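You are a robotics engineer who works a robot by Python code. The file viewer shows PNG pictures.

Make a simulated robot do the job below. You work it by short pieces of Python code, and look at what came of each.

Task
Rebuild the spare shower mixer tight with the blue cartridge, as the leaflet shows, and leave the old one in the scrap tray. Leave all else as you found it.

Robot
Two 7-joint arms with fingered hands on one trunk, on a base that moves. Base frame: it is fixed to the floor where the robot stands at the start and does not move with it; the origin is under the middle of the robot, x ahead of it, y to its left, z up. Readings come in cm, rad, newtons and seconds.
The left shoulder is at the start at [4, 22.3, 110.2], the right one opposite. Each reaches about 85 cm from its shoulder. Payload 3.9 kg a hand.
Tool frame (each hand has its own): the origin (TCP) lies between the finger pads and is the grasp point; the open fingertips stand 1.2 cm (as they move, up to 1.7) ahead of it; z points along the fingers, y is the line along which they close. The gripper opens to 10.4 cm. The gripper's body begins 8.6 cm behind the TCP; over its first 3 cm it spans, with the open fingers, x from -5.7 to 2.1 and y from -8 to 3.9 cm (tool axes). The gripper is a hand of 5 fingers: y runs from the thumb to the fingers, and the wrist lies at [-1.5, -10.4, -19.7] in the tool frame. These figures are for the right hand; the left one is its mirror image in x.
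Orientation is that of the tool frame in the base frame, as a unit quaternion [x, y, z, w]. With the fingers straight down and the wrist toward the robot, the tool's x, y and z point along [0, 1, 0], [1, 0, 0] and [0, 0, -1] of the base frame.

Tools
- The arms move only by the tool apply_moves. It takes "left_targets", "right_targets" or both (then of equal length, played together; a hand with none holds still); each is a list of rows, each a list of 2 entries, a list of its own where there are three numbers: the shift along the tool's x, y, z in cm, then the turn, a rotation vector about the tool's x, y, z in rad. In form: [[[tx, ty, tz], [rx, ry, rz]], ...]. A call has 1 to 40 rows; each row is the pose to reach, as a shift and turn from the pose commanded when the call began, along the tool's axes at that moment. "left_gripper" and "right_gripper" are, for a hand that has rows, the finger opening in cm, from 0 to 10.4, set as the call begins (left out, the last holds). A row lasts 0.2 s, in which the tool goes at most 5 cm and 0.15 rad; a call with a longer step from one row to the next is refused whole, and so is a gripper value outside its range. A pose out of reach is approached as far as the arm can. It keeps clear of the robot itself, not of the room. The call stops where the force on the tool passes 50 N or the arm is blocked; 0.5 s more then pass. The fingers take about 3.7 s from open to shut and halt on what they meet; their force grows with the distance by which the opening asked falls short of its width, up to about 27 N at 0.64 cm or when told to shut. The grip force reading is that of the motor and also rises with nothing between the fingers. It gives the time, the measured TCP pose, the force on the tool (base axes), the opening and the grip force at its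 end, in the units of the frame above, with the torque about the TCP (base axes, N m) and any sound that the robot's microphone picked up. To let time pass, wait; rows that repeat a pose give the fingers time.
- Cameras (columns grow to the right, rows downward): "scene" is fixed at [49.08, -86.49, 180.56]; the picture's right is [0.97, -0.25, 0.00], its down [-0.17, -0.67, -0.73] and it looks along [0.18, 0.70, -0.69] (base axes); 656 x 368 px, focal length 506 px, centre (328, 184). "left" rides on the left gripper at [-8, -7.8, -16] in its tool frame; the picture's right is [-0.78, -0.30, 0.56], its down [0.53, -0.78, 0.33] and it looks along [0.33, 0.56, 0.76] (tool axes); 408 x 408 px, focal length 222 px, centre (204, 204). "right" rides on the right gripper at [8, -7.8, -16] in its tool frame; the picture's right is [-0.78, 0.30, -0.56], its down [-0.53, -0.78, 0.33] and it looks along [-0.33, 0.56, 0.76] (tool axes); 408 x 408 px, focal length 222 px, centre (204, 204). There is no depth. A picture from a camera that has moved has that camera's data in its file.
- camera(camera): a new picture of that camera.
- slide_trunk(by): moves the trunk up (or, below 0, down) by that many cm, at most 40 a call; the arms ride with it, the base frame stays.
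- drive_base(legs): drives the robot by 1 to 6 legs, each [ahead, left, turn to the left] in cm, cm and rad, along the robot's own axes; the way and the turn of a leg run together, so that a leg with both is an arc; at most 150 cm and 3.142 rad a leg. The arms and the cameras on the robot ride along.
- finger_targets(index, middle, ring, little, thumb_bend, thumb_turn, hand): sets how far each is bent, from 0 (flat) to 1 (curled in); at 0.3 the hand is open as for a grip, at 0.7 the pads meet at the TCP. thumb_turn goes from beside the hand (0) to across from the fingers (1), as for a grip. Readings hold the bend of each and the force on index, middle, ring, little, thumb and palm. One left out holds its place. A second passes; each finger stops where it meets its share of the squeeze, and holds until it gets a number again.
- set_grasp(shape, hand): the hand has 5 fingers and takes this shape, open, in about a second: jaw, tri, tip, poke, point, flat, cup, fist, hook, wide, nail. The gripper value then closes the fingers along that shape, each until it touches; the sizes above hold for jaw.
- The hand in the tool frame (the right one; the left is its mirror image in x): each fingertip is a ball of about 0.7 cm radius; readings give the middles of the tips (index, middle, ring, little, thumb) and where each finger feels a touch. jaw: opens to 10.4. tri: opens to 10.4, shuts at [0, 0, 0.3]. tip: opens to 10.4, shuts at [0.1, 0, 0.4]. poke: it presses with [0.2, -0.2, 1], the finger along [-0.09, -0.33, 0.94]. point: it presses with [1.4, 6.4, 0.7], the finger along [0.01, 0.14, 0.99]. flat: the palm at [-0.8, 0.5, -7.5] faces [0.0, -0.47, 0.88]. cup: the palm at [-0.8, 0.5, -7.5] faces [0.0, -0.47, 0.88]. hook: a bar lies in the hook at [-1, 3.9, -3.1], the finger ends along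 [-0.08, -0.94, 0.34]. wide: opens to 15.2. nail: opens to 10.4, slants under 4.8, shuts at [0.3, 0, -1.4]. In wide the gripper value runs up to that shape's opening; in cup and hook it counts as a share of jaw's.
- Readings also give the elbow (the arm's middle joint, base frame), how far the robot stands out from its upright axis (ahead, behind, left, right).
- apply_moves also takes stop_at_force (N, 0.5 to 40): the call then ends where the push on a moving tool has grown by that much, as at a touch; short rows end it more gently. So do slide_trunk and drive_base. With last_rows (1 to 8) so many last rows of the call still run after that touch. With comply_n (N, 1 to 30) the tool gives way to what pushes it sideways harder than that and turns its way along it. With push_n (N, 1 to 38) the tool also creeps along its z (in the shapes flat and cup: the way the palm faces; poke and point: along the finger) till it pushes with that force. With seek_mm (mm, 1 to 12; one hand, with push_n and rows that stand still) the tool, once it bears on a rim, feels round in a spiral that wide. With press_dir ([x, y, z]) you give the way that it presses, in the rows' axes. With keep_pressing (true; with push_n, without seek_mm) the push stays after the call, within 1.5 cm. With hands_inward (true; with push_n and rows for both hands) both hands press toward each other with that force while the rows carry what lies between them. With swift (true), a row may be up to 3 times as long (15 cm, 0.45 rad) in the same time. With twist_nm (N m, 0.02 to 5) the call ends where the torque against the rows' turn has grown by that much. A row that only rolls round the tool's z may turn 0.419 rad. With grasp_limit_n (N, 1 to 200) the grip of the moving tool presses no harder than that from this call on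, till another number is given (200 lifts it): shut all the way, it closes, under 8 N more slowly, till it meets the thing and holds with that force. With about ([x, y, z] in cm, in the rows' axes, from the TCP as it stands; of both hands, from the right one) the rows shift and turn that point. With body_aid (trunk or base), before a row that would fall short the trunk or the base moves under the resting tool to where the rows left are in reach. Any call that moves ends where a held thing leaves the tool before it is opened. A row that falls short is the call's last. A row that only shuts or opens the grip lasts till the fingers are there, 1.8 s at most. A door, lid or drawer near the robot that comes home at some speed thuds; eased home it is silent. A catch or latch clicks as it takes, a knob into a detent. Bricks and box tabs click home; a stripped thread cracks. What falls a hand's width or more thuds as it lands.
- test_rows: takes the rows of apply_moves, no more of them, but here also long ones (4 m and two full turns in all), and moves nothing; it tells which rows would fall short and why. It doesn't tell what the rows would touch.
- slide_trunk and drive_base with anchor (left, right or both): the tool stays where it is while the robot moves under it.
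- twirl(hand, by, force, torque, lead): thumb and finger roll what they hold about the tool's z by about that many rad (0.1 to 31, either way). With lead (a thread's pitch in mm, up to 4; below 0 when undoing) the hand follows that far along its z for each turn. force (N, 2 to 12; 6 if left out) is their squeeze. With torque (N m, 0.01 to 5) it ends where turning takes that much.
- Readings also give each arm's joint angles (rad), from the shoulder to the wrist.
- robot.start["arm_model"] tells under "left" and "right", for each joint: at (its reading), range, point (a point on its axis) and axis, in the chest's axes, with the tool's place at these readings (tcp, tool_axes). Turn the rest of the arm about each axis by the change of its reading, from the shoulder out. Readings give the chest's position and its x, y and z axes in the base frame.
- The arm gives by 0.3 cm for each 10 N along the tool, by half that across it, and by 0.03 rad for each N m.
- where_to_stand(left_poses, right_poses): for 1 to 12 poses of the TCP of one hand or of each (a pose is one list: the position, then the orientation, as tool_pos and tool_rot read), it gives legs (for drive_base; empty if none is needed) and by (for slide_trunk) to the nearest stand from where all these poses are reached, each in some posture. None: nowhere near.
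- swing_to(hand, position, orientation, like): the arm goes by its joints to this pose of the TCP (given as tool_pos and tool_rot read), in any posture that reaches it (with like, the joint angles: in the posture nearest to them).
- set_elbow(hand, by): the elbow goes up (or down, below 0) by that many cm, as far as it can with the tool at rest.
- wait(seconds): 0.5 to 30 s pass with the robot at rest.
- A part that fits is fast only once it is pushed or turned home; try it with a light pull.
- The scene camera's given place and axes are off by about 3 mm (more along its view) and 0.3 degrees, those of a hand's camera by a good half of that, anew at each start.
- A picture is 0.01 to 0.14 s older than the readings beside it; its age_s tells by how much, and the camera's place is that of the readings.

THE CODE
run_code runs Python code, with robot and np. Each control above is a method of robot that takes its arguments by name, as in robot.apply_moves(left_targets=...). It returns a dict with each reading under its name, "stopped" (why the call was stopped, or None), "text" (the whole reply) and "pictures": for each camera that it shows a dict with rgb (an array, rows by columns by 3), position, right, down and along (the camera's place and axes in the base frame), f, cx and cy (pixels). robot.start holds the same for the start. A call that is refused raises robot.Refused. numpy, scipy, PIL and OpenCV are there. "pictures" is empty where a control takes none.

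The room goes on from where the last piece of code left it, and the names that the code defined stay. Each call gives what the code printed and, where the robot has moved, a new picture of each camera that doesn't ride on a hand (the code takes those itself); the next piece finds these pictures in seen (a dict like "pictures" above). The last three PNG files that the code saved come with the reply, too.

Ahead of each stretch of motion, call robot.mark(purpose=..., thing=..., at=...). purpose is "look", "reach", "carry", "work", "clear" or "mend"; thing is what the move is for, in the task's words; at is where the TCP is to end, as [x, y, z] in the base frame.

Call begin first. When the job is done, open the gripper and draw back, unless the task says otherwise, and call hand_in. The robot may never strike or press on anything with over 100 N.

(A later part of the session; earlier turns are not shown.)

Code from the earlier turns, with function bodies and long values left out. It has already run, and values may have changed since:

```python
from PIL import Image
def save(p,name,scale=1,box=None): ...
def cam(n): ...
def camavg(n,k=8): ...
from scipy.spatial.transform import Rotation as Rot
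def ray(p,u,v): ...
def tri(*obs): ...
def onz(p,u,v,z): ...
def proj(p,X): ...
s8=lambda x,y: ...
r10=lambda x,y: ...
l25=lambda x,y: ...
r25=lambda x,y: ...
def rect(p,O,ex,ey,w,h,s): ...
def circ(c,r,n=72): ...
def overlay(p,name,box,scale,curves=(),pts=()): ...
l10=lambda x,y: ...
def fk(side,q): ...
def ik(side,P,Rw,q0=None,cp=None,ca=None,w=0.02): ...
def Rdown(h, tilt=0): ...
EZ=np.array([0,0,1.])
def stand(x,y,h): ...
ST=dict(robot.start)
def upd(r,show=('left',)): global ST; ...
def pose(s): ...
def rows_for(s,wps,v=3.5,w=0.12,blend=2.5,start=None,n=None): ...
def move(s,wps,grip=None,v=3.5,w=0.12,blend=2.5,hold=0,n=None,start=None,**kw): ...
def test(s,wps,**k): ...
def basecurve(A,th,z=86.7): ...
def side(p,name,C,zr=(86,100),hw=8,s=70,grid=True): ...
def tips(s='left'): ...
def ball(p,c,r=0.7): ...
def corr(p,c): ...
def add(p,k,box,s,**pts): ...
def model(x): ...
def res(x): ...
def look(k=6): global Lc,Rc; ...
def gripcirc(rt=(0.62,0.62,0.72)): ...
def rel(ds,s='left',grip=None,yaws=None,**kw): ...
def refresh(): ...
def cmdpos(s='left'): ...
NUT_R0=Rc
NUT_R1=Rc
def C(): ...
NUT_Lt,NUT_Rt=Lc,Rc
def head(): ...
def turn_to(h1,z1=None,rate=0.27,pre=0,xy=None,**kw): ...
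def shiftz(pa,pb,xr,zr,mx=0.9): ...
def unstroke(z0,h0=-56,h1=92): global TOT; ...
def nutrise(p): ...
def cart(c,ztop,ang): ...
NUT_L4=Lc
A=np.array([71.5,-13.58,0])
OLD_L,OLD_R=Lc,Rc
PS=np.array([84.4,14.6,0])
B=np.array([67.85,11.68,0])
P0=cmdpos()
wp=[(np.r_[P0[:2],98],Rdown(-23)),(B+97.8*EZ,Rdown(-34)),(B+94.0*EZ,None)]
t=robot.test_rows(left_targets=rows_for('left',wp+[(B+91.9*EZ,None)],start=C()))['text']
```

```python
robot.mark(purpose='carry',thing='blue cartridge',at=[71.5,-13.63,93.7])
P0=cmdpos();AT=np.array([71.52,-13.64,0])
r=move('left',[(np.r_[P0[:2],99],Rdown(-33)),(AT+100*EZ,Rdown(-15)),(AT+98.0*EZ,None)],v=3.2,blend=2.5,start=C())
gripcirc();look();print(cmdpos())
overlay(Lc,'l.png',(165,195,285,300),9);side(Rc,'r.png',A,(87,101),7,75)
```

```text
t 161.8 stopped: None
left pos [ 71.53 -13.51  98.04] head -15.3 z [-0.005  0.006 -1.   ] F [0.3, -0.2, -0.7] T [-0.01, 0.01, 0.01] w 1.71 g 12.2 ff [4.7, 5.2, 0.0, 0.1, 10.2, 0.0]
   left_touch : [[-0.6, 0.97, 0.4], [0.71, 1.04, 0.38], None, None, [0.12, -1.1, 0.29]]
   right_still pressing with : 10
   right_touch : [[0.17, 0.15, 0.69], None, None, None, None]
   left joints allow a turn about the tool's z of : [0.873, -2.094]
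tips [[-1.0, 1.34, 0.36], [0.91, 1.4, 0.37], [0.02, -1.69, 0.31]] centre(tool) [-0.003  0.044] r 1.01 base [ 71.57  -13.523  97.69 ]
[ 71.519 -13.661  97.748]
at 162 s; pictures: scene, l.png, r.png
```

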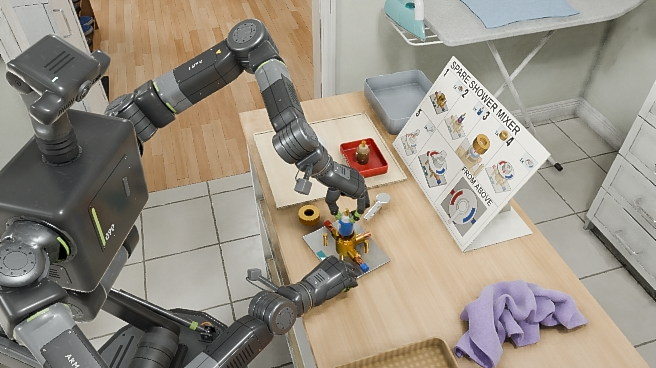

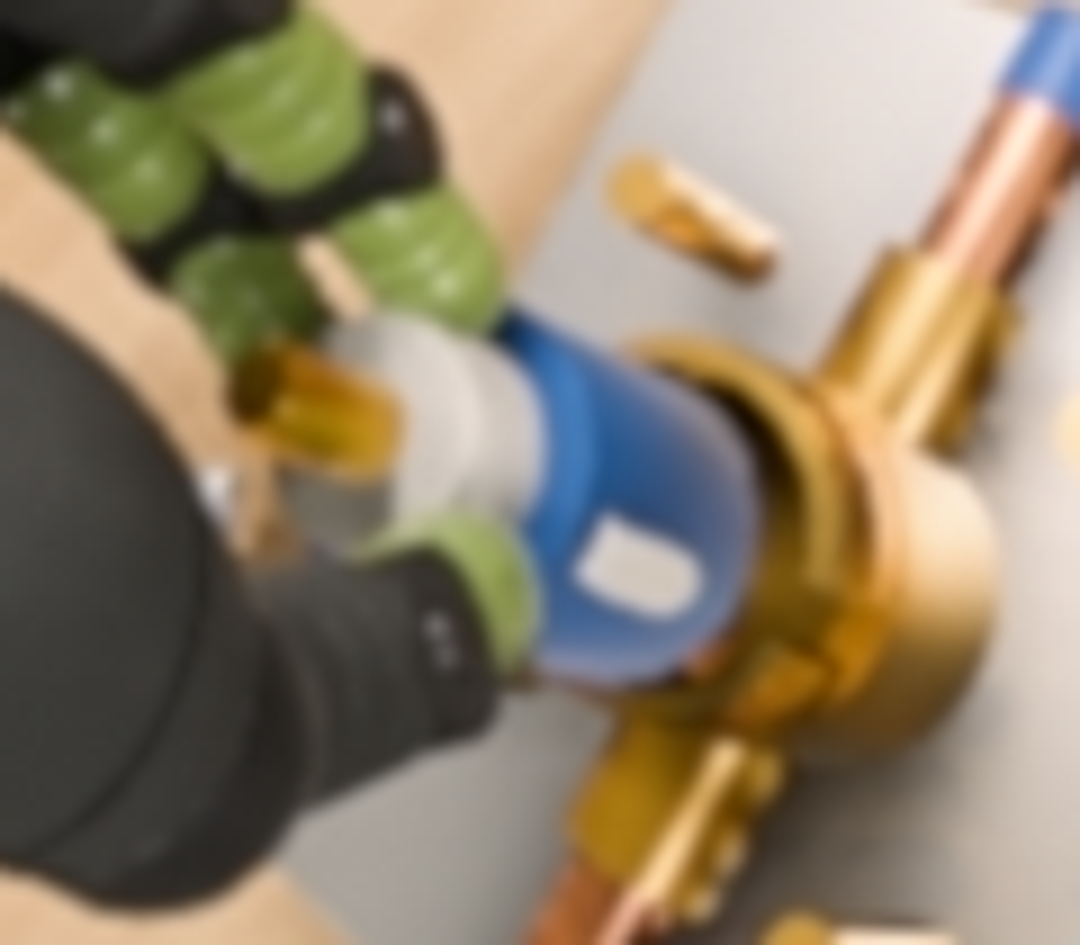

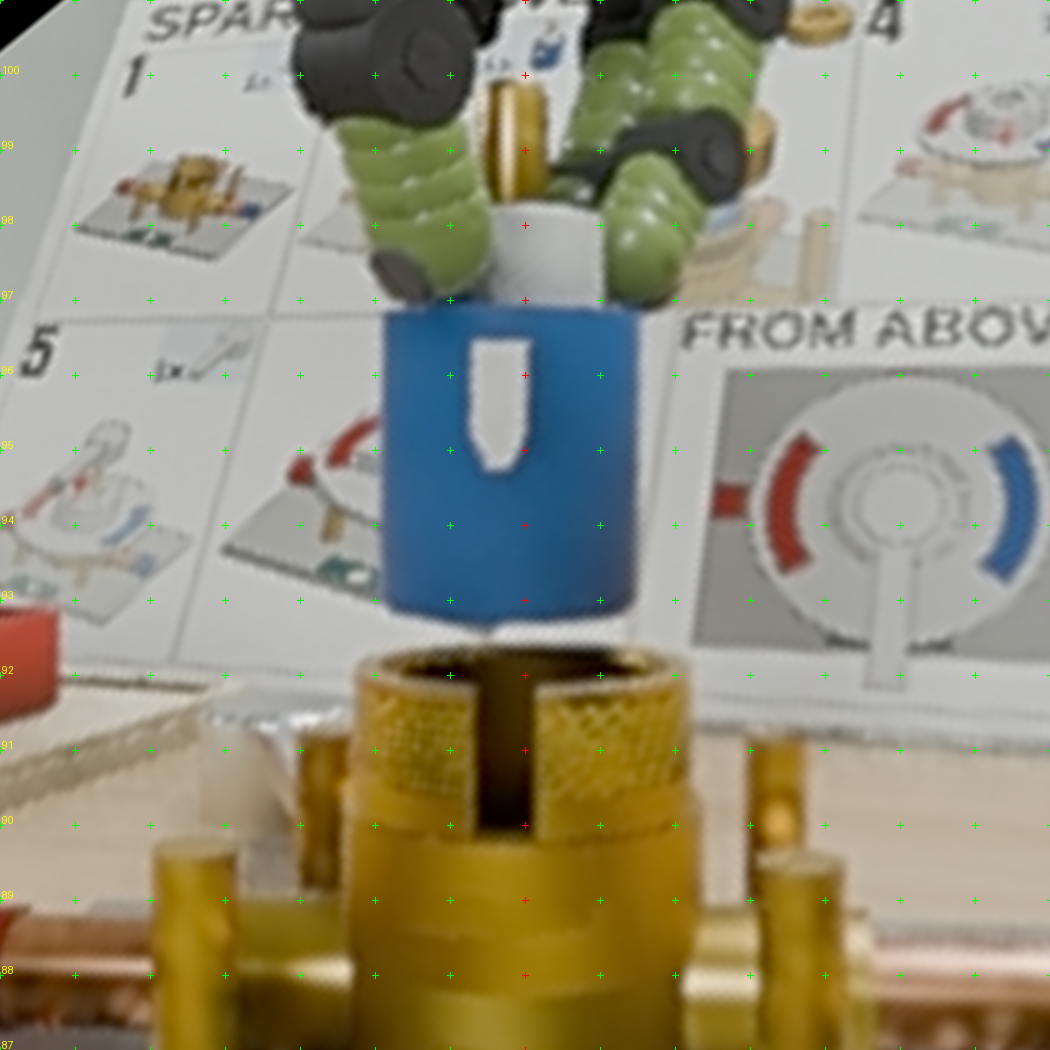

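```python
zs=[.25,.5,.75,1.0,1.3,1.7,2.1,2.4,2.7,3.0,3.3,3.6,3.85,4.05,4.2,4.35,4.5]
r=rel([[-.02,-.11,-z] for z in zs],yaws=[-0.012]*len(zs),stop_at_force=6,comply_n=2)
gripcirc();look();print(cmdpos())
overlay(Lc,'l.png',(165,195,285,300),9);side(Rc,'r.png',A,(86,100),7,75)
```

```text
t 165.5 stopped: None
left pos [ 71.58 -13.58  93.88] head -15.7 z [-0.     0.007 -1.   ] F [-0.3, -0.7, 2.9] T [-0.03, -0.02, -0.01] w 1.71 g 12.2 ff [7.1, 5.1, 0.0, 0.0, 11.0, 0.1]
   left_touch : [[-0.57, 1.06, 0.61], [0.67, 0.95, 0.43], None, None, [0.07, -1.19, 0.28]]
   right_still pressing with : 10
   right_touch : [[0.24, 0.09, 0.8], None, None, None, None]
   left joints allow a turn about the tool's z of : [0.873, -2.269]
tips [[-1.0, 1.34, 0.36], [0.91, 1.4, 0.37], [0.02, -1.69, 0.31]] centre(tool) [-0.003  0.044] r 1.01 base [ 71.622 -13.593  93.53 ]
[ 71.542 -13.637  93.546]
at 166 s; pictures: scene, l.png, r.png
```

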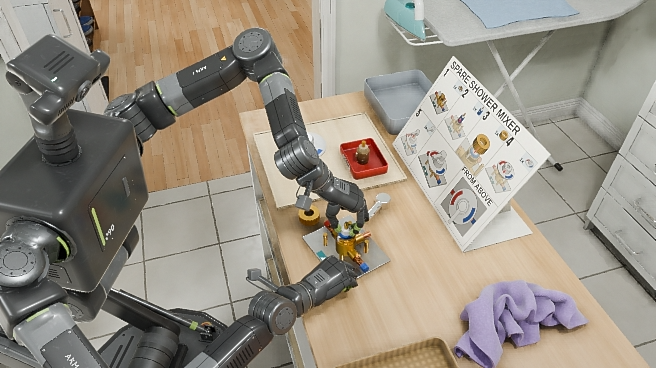

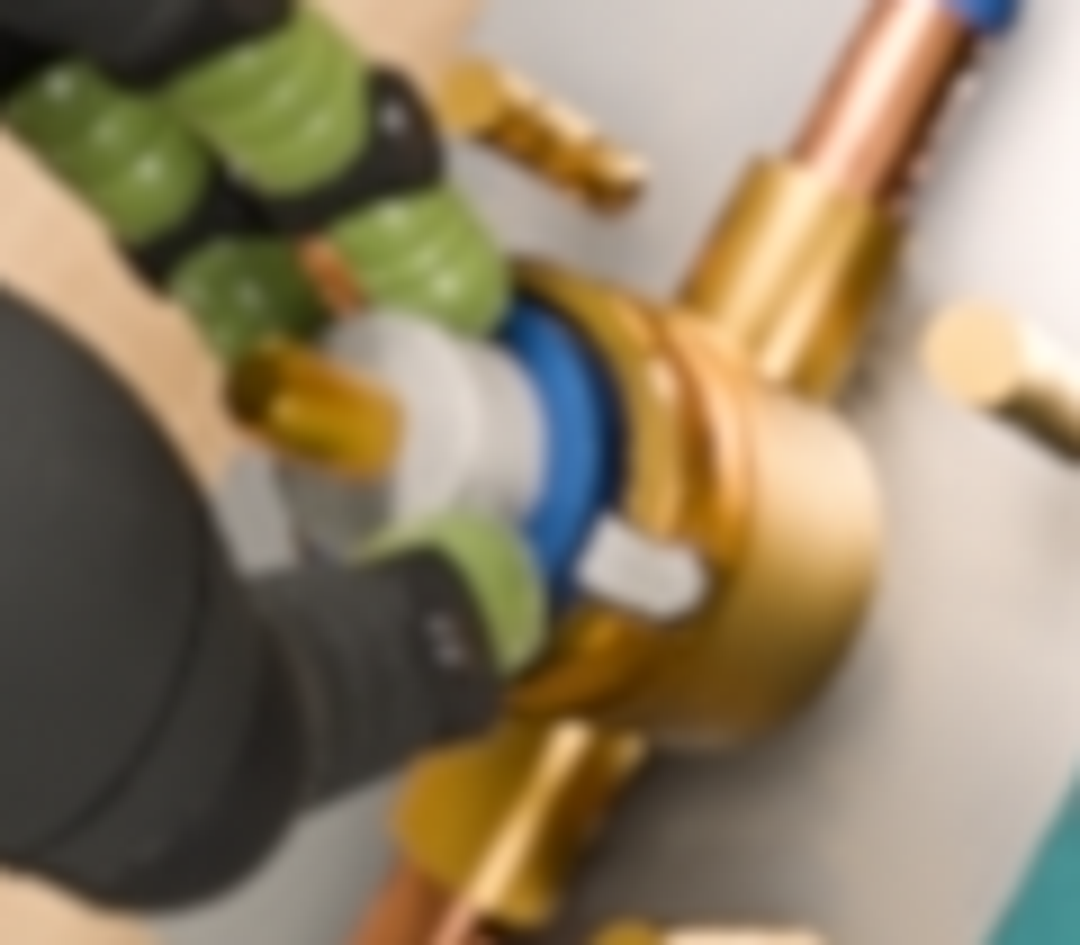

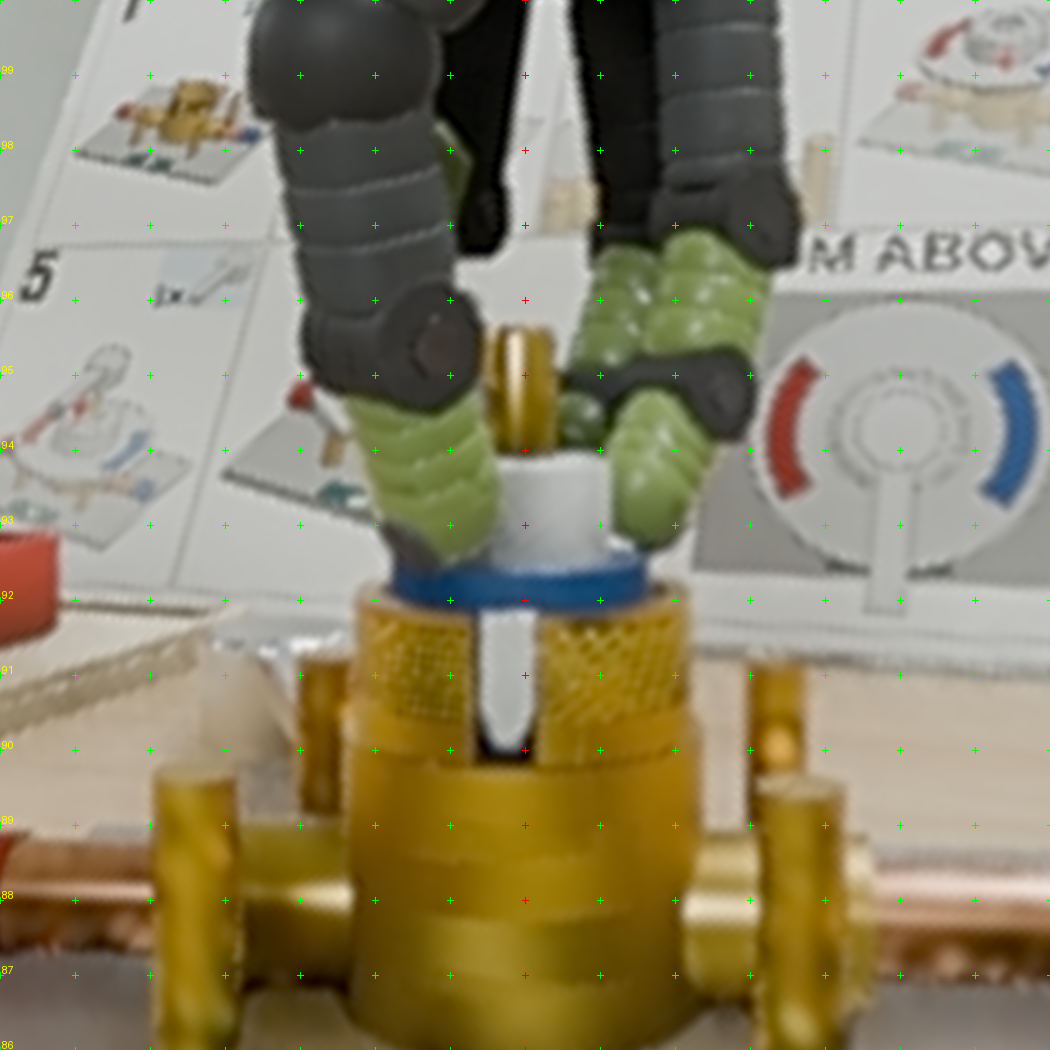

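```python
robot.mark(purpose='work',thing='blue cartridge (press it home)',at=[71.55,-13.6,93.75])
r=rel([0,0,0],push_n=8)
look();print(cmdpos())
def samecam(p,ref):
    q=dict(ref);q['rgb']=p['rgb'];return q
def pair(pa,pb,name,zr=(89,97),hw=3.5,s=90):
    side(pa,'t1.png',A,zr,hw,s);side(samecam(pb,pa),'t2.png',A,zr,hw,s)
    a,b=Image.open('t1.png'),Image.open('t2.png');im=Image.new('RGB',(a.width*2,a.height));im.paste(a,(0,0));im.paste(b,(a.width,0));im.save(name)
    import os;os.remove('t1.png');os.remove('t2.png')
pair(OLD_R,Rc,'r.png')
print('stem top',shiftz(OLD_R,Rc,(-.35,.15),(95.5,96.0),.3),'slot bottom',shiftz(OLD_R,Rc,(-.6,-.1),(89.65,90.0),.2))
```

```text
t 166.4 stopped: None
left pos [ 71.6  -13.6   93.85] head -15.7 z [ 0.002  0.004 -1.   ] F [-0.8, -0.4, 5.6] T [-0.02, -0.04, 0.0] w 1.71 g 12.1 ff [9.0, 5.1, 0.0, 0.0, 12.0, 0.0]
   left_mean force : [-1.01, -0.62, 5.6]
   left_touch : [[-0.71, 1.14, 0.73], [0.75, 0.97, 0.39], None, None, [0.13, -1.21, 0.27]]
   right_mean force : [-1.36, -0.26, 9.72]
   right_still pressing with : 10
   right_touch : [[0.25, 0.05, 0.67], None, None, None, None]
   left joints allow a turn about the tool's z of : [0.873, -2.269]
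[ 71.558 -13.625  93.277]
stem top -0.035 slot bottom 0.005
at 166 s; pictures: scene, r.png
```

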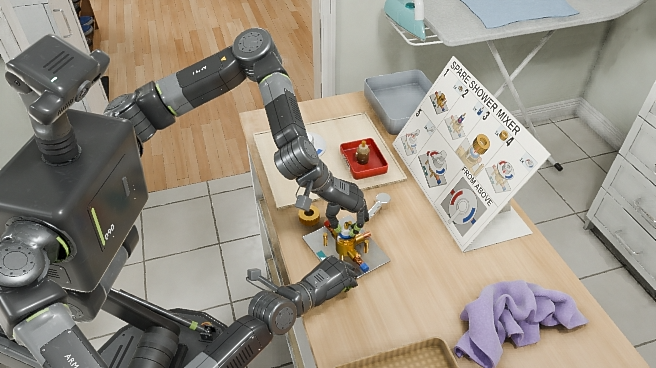

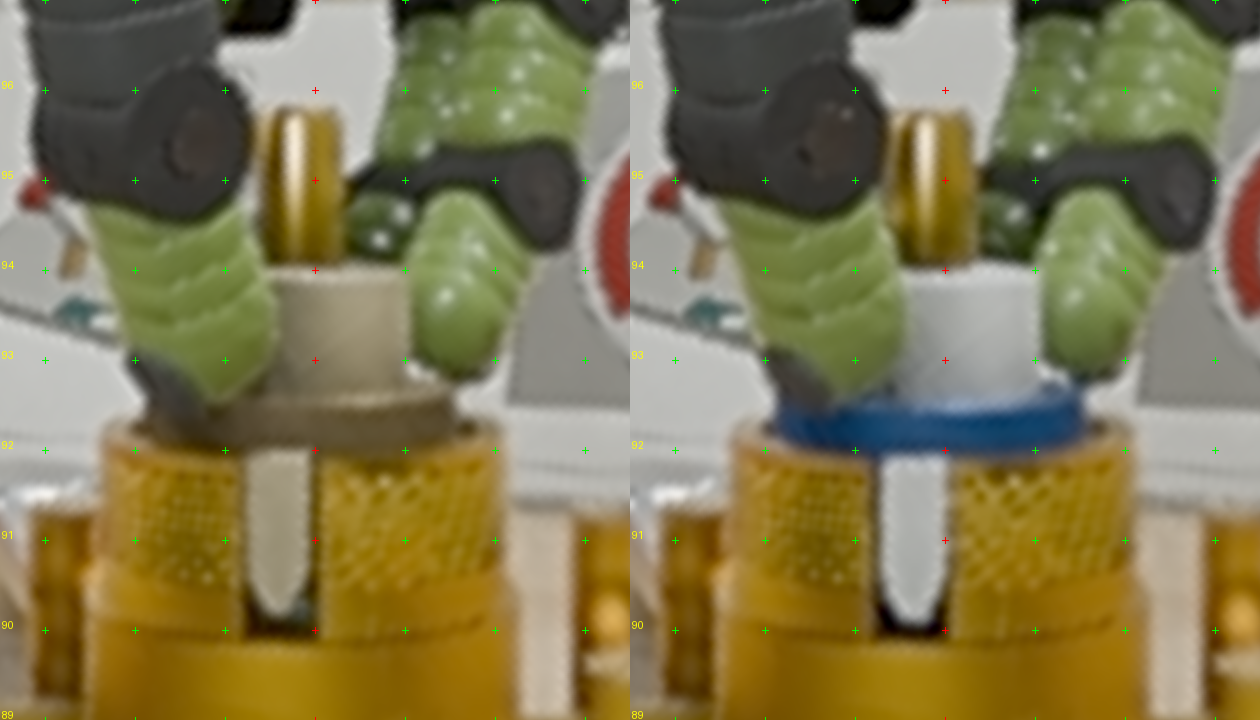

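```python
robot.mark(purpose='clear',thing='blue cartridge',at=[71.55,-13.6,98])
r=rel([.35,.45,.5,.55],grip=4.2)
robot.mark(purpose='reach',thing='brass nut of the mixer',at=[65.63,-1.37,87.6])
P0=cmdpos();PN=np.array([65.62,-1.37,0])
r=move('left',[(np.r_[P0[:2],99],Rdown(-14)),(PN+97.5*EZ,Rdown(0)),(PN+89.8*EZ,None)],grip=6.4,v=3.0,blend=2.2,start=C())
look();side(Rc,'r.png',A,(86,100),7,75);NEW_R0=Rc
overlay(Lc,'a.png',(165,195,285,300),9,[circ(PN+88.1*EZ,2.55),circ(PN+88.1*EZ,1.25)]);print(cmdpos())
overlay(NUT_L4,'b.png',(165,195,285,300),9,[circ(PN+88.1*EZ,2.55),circ(PN+88.1*EZ,1.25)])
```

```text
t 167.6 stopped: None
left pos [ 71.43 -13.46  93.77] head -15.7 z [-0.004  0.005 -1.   ] F [-1.0, 0.7, -0.3] T [-0.02, 0.02, -0.01] w 4.04 g 0.0 ff [0.1, 0.1, 0.1, 0.0, 0.0, 0.0]
   right_still pressing with : 10
   right_touch : [[0.15, 0.13, 0.74], None, None, None, None]
   left joints allow a turn about the tool's z of : [0.873, -2.269]
t 170.0 stopped: None
left pos [65.46 -1.15 89.98] head -0.3 z [-0.003  0.006 -1.   ] F [-0.8, -0.2, -0.1] T [0.0, 0.01, -0.01] w 6.29 g 0.1 ff [0.0, 0.0, 0.1, 0.1, 0.1, 0.1]
   right_still pressing with : 10
   right_touch : [[0.22, 0.09, 0.67], None, None, None, None]
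   left joints allow a turn about the tool's z of : [1.222, -4.887]
[65.575 -1.259 89.821]
at 170 s; pictures: scene, r.png, a.png, b.png
```

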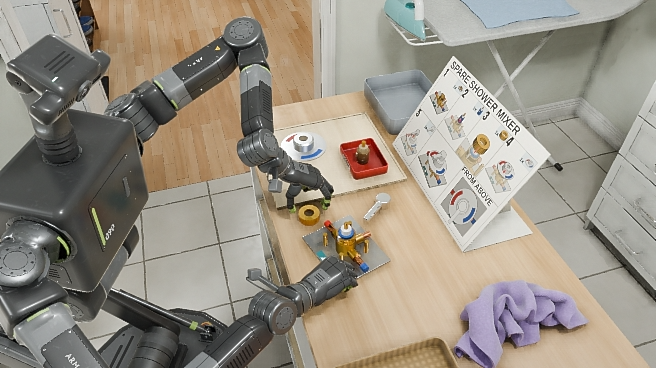

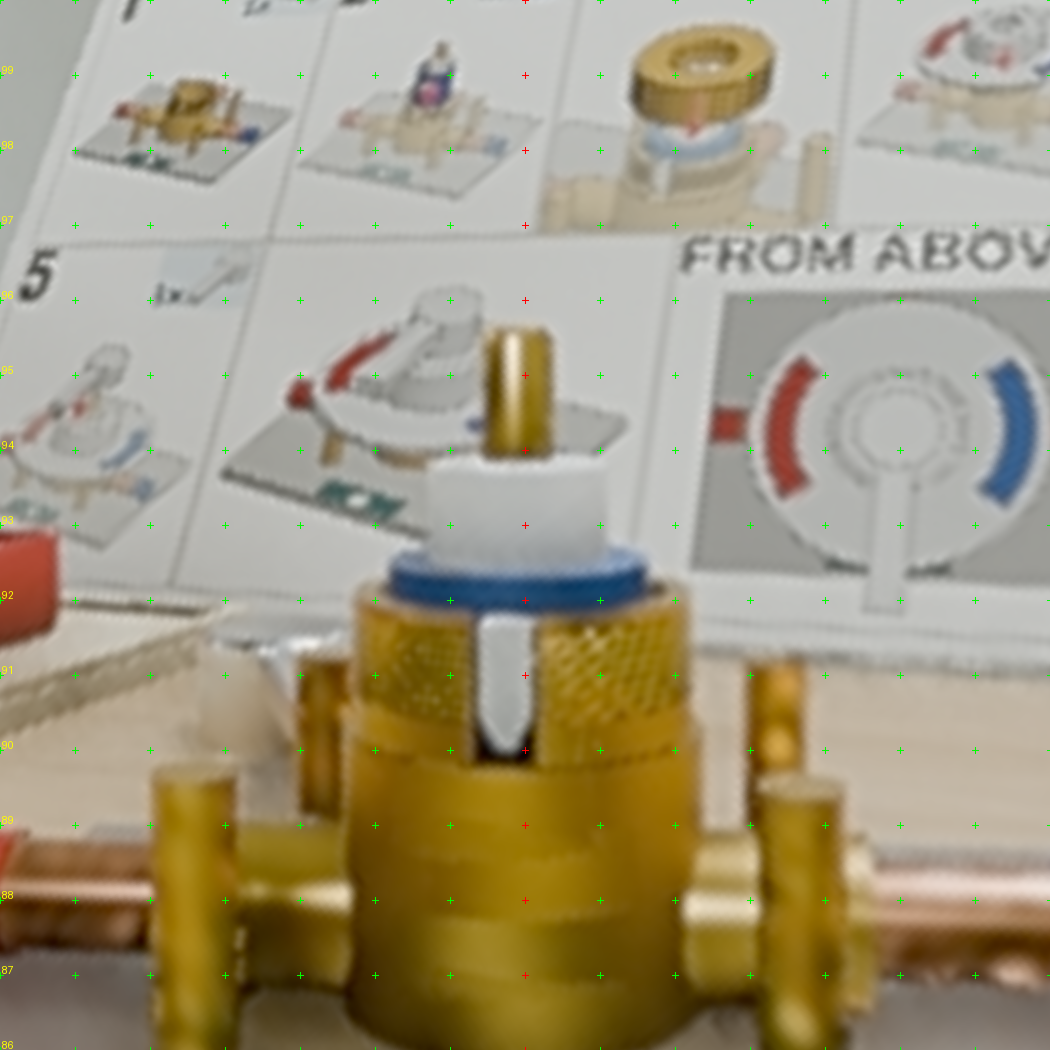

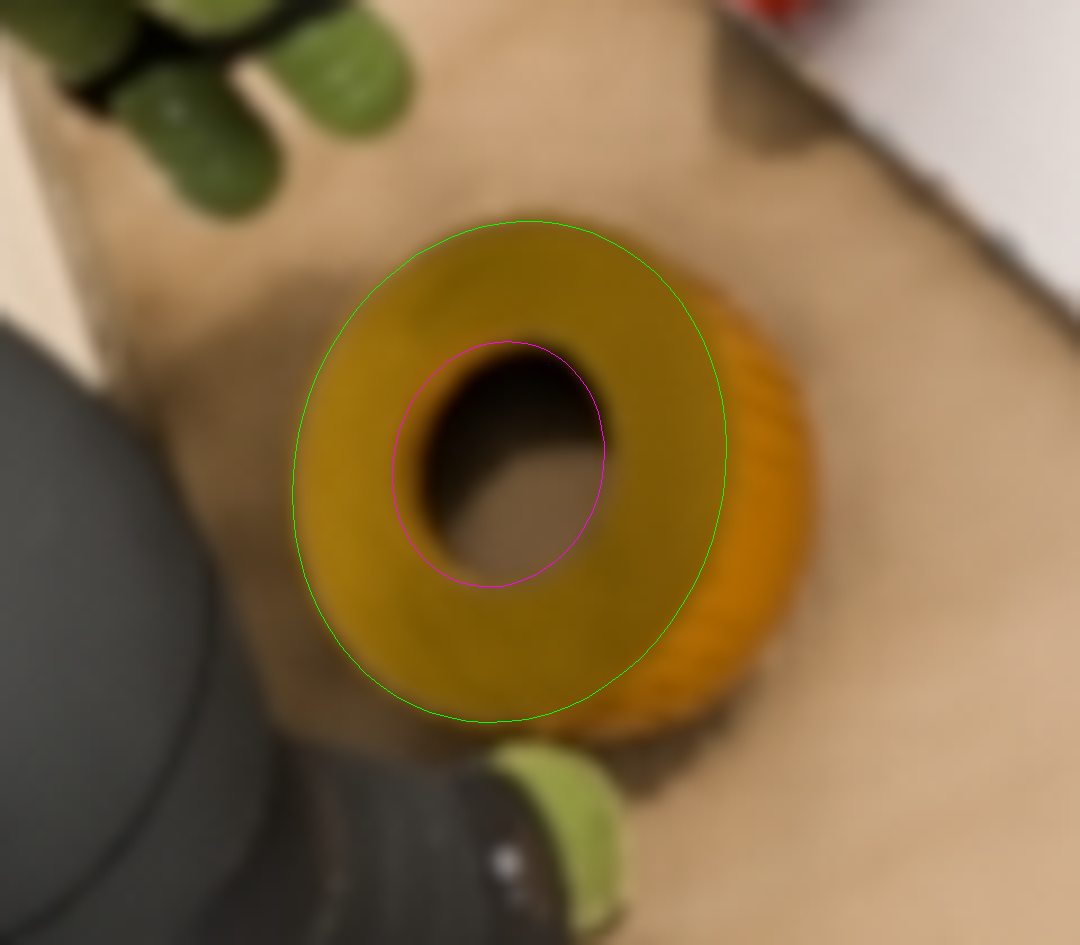

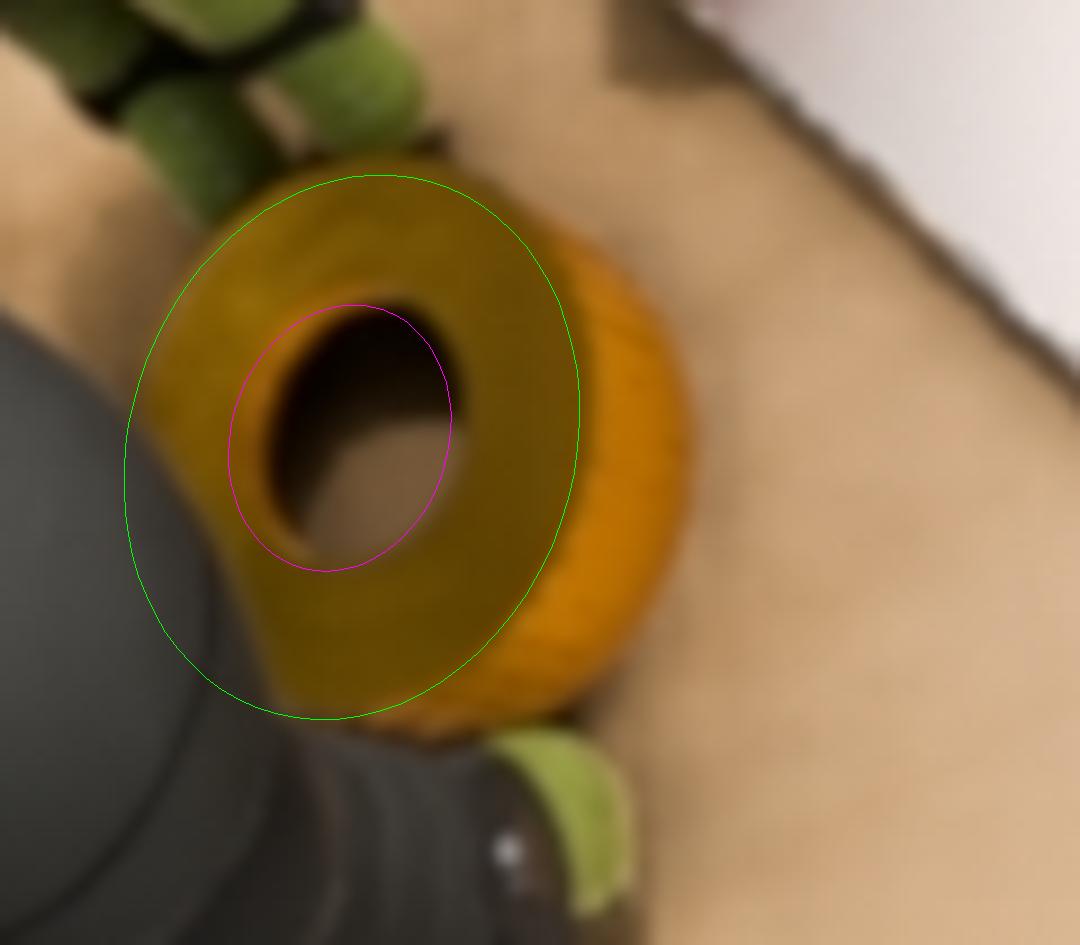

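```python
def Cn(h):
    # commanded pose: orientation halfway between the nominal one and the reading
    Rn=Rdown(h);Rm=pose('left')[1];return (cmdpos(),Rn@Rot.from_rotvec(.5*Rot.from_matrix(Rn.T@Rm).as_rotvec()).as_matrix())
r=move('left',[(PN+[0,.03,87.55],Rdown(0))],grip=5.9,v=1.2,start=Cn(0))
r=rel([0],grip=0,grasp_limit_n=18)
gripcirc();look();overlay(Lc,'a.png',(165,195,285,300),9)
assert ST['left_grip_force']>12 and min(ST['left_finger forces'][0],ST['left_finger forces'][1])>4
robot.mark(purpose='carry',thing='brass nut of the mixer',at=[71.52,-13.57,93.1])
AT=np.array([71.52,-13.57,0])
r=move('left',[(PN+99*EZ,Rdown(25)),(AT+99.3*EZ,Rdown(84)),(AT+94.5*EZ,Rdown(92))],v=2.8,w=0.125,blend=1.8,start=Cn(0))
look();print(cmdpos())
overlay(Lc,'l.png',(165,195,285,300),9);side(Rc,'r.png',A,(86,100),7,75)
```

```text
t 171.2 stopped: None
left pos [65.63 -1.23 87.69] head 0.2 z [ 0.006  0.003 -1.   ] F [-0.3, 0.4, -0.2] T [0.0, -0.01, -0.02] w 5.9 g 0.1 ff [0.0, 0.1, 0.0, 0.0, 0.0, 0.0]
   right_still pressing with : 10
   right_touch : [[0.23, 0.1, 0.7], None, None, None, None]
   left joints allow a turn about the tool's z of : [1.047, -4.887]
t 173.5 stopped: None
left pos [65.48 -1.28 87.55] head 0.2 z [ 0.006  0.003 -1.   ] F [0.7, 0.0, -0.3] T [0.02, -0.01, 0.0] w 4.2 g 17.8 ff [9.5, 7.7, 0.1, 0.0, 17.7, 0.0]
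   left_mean force : [0.08, 0.24, -0.01]
   left_touch : [[-0.84, 2.51, 0.38], [0.69, 2.32, 0.41], None, None, [-0.05, -2.67, 0.33]]
   right_mean force : [-1.78, -0.94, 10.02]
   right_still pressing with : 10
   right_touch : [[0.17, 0.1, 0.7], None, None, None, None]
   left joints allow a turn about the tool's z of : [1.047, -4.887]
tips [[-0.86, 2.8, 0.48], [0.95, 2.78, 0.37], [0.03, -3.1, 0.34]] centre(tool) [ 0.014 -0.034] r 2.35 base [65.448 -1.265 87.2  ]
t 177.7 stopped: None
left pos [ 71.43 -13.77  94.39] head 91.9 z [ 0.002  0.    -1.   ] F [0.0, -0.3, -1.5] T [-0.02, -0.01, -0.01] w 4.18 g 18.1 ff [9.5, 7.8, 0.0, 0.0, 17.7, 0.0]
   left_touch : [[-0.79, 2.49, 0.46], [0.65, 2.3, 0.38], None, None, [0.04, -2.63, 0.25]]
   right_still pressing with : 10
   right_touch : [[0.14, 0.16, 0.68], None, None, None, None]
   left joints allow a turn about the tool's z of : [2.793, -0.349]
[ 71.507 -13.519  94.519]
at 178 s; pictures: scene, a.png, l.png, r.png
```

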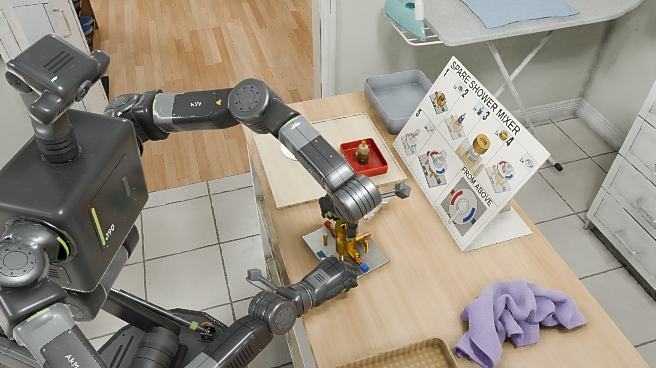

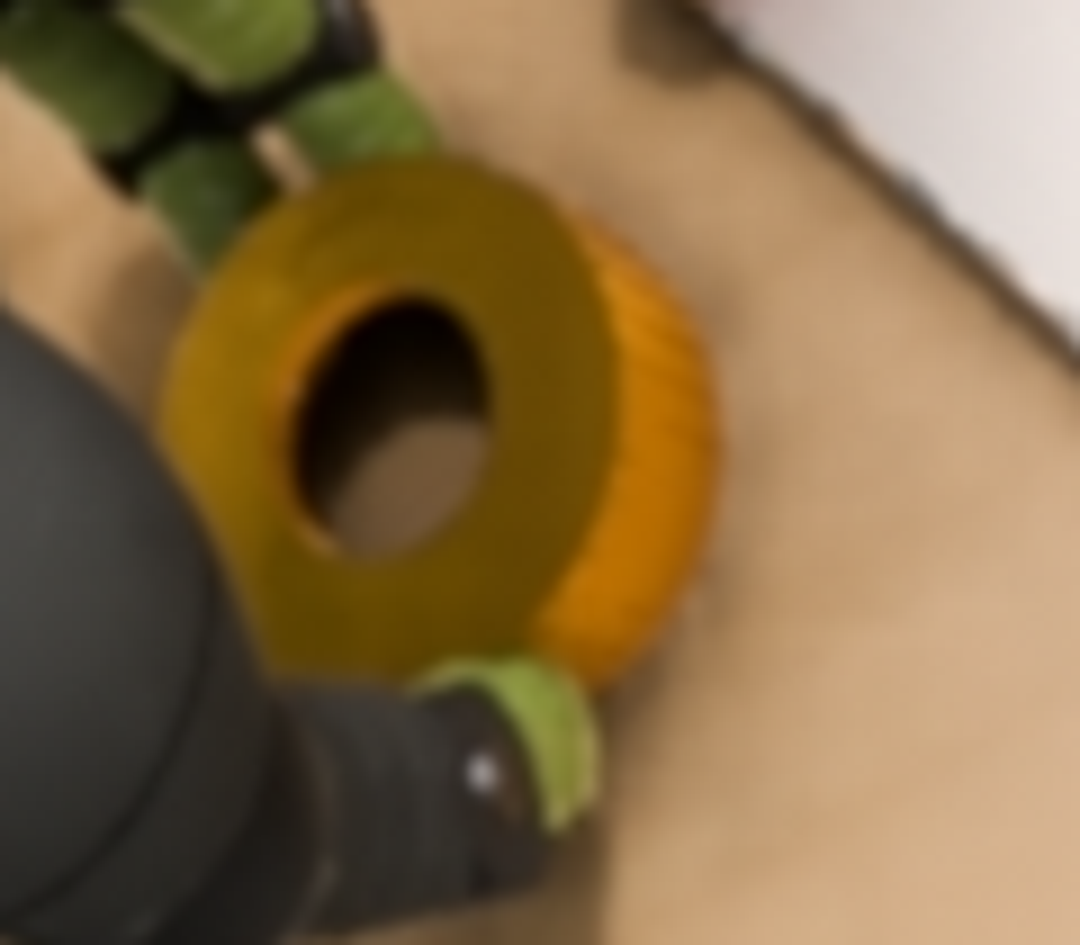

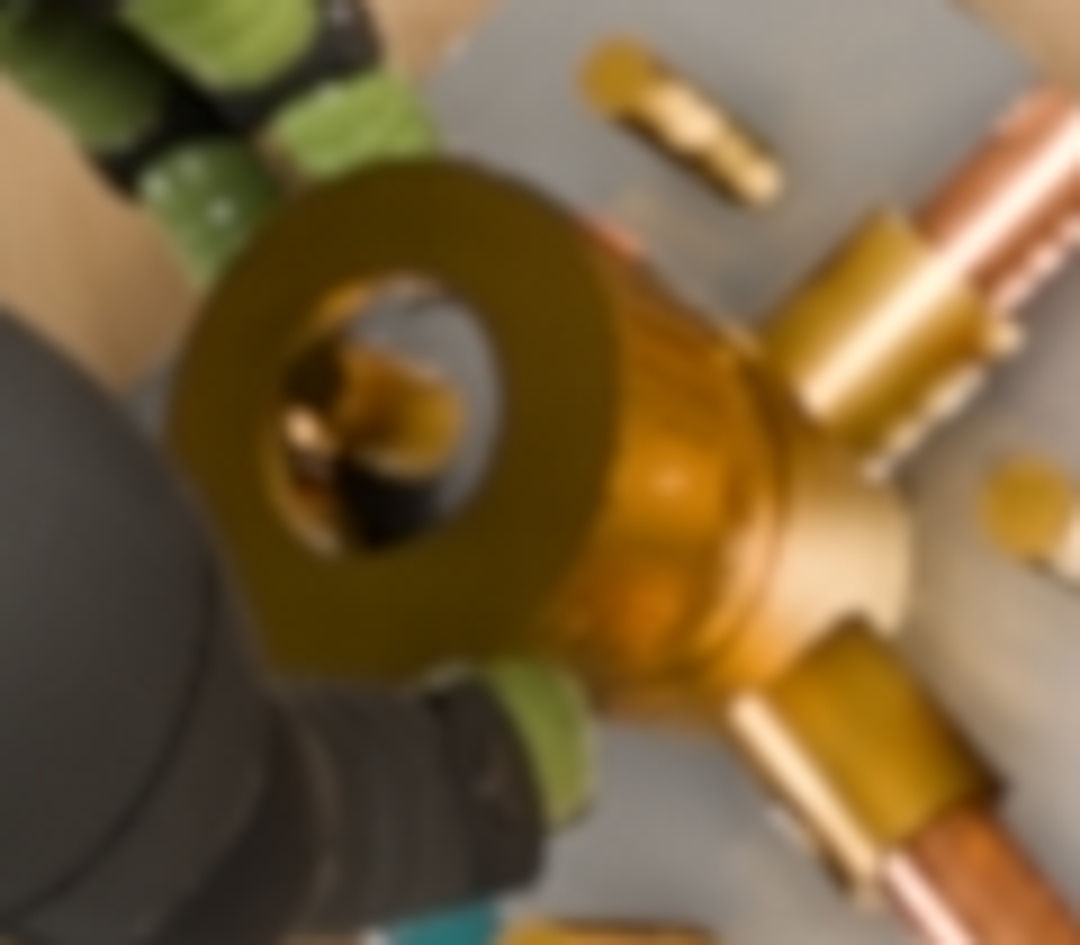

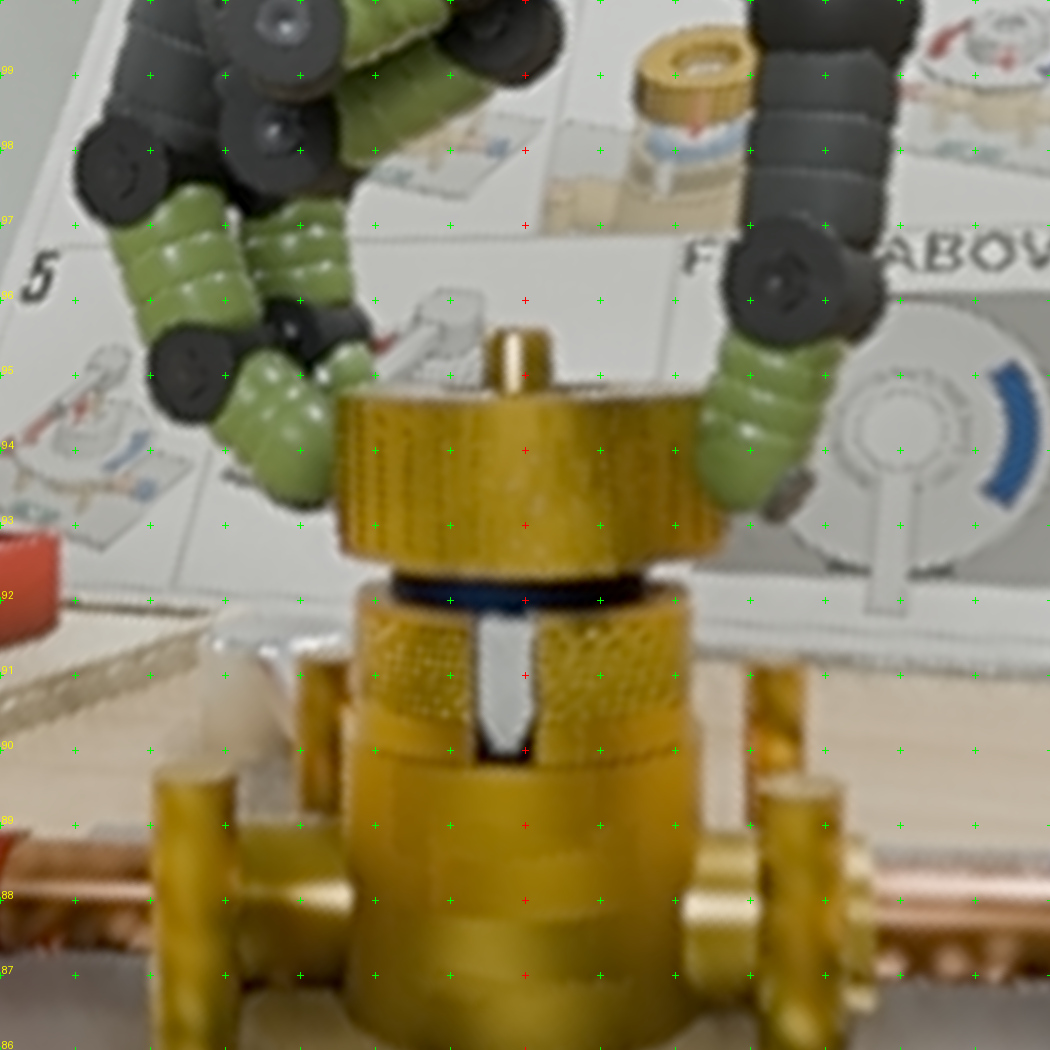

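```python
zs=[.15,.35,.55,.75,.9,1.05,1.18,1.3,1.42,1.54,1.66]
r=rel([[-.02,.07,-z] for z in zs],stop_at_force=4,comply_n=2)
look();print(cmdpos());nutrise(Rc)
overlay(Lc,'l.png',(165,195,285,300),9);pair(NUT_Rt,Rc,'r.png')
```

```text
t 180.3 stopped: stopped in row 11 (left hand): the force on the tool changed by as much as was asked; the commanded pose now lies on the row's line, as far along as the tool got
left pos [ 71.34 -13.55  93.22] head 91.9 z [ 0.002  0.    -1.   ] F [-2.0, 1.1, 0.4] T [0.03, -0.02, 0.02] w 4.18 g 18.0 ff [9.8, 9.0, 0.1, 0.0, 18.1, 0.0]
   left_touch : [[-0.77, 2.46, 0.41], [0.79, 2.31, 0.3], None, None, [-0.04, -2.56, 0.3]]
   right_still pressing with : 10
   right_touch : [[0.19, 0.13, 0.7], None, None, None, None]
   left joints allow a turn about the tool's z of : [2.793, -0.349]
   stopped in row 11 (left hand) : the force on the tool changed by as much as was asked; the commanded pose now lies on the row's line, as far along as the tool got
[ 71.388 -13.543  93.121]
slot bottom (fixed) -0.01 nut lower edge -0.075
at 180 s; pictures: scene, l.png, r.png
```

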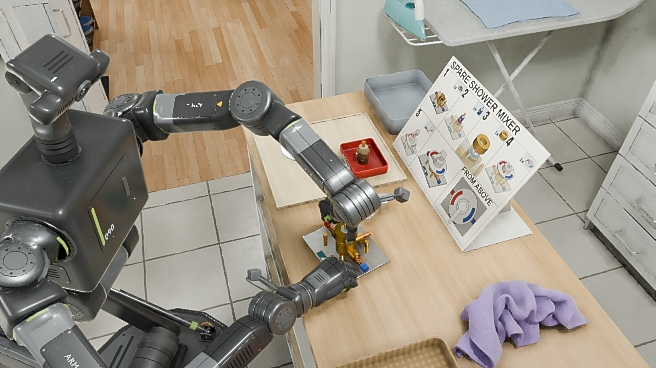

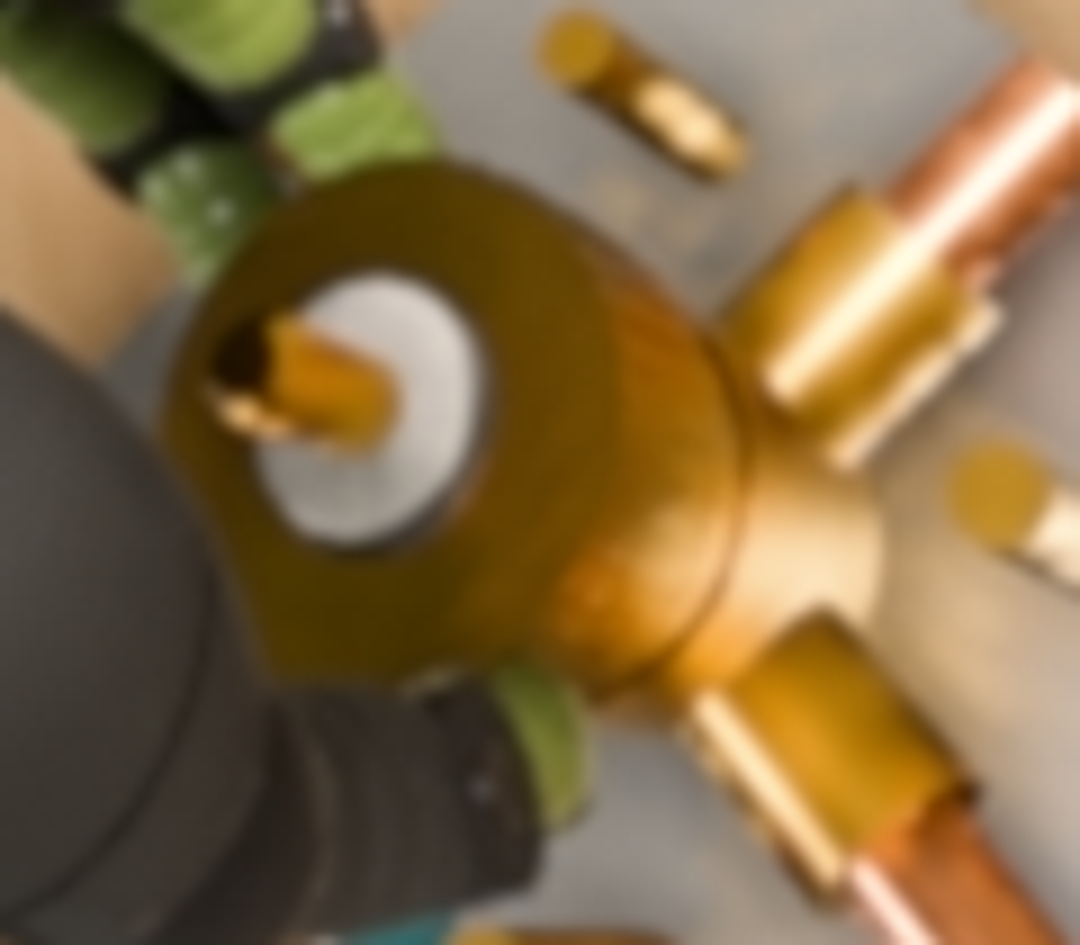

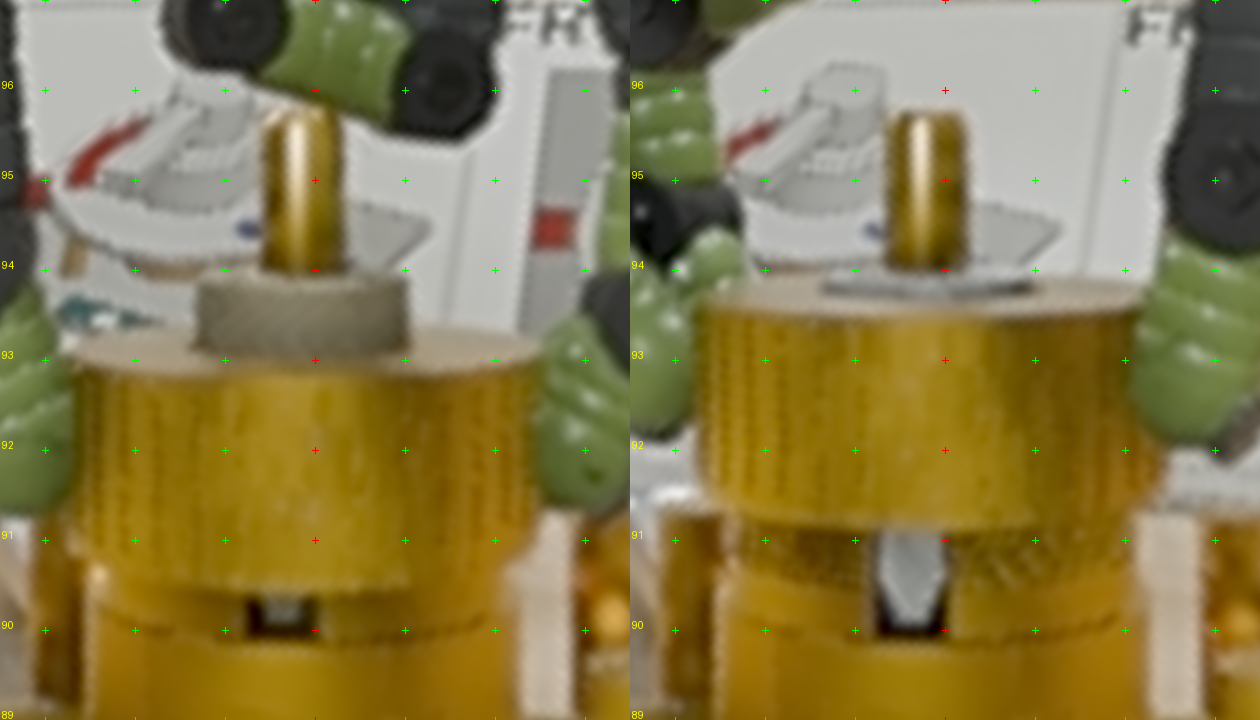

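```python
def nuth(p):
    pa=NUT_Rt;d=A[:2]-np.array(pa['position'][:2]);d/=np.linalg.norm(d);ex=np.array([d[1],-d[0],0])
    a=rect(samecam(p,pa),A+ex*-1.2+EZ*94.2,ex,-EZ,2.1,1.8,100).astype(float).mean(1)[::-1]
    c=a[:,2]/a[:,0];z=92.4+(np.arange(len(c))+.5)/100
    i=np.argmax(c>c[:15].mean()+0.2)
    return float(z[i])-shiftz(NUT_Rt,p,(-.6,-.1),(89.65,90.0),.2)
H0=nuth(NUT_Rt);print('tight ref',H0,nuth(NUT_R0),nuth(NUT_R1),'now',(nuth(Rc)-H0)/1.125)
robot.mark(purpose='work',thing='brass nut of the mixer (screw on)',at=[71.5,-13.57,92.5])
A=np.array([71.5,-13.57,0])
a=head();r=turn_to(-56,None,rate=0.24,xy=A,push_n=4,twist_nm=0.3);TIN=a-head()
look();print('in',TIN,'height',(nuth(Rc)-H0)/1.125)
pair(NUT_Rt,Rc,'r.png')
```

```text
tight ref 92.855 92.87 92.855 now 0.4977777777777798
t 183.1 stopped: None
left pos [ 71.63 -13.55  93.22] head -56.2 z [ 0.012 -0.005 -1.   ] F [4.4, -0.1, 1.3] T [0.06, 0.02, 0.08] w 4.22 g 18.4 ff [9.8, 10.3, 0.0, 0.0, 16.5, 0.0]
   left_touch : [[-0.78, 2.48, 0.41], [0.74, 2.35, 0.39], None, None, [0.12, -2.61, 0.3]]
   right_still pressing with : 10
   right_touch : [[0.19, -0.05, 0.75], None, None, None, None]
   left joints allow a turn about the tool's z of : [0.175, -2.967]
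cmd [ 71.531 -13.569  92.882]
in 148.1236213233829 height 0.4444444444444444
at 183 s; pictures: scene, r.png
```

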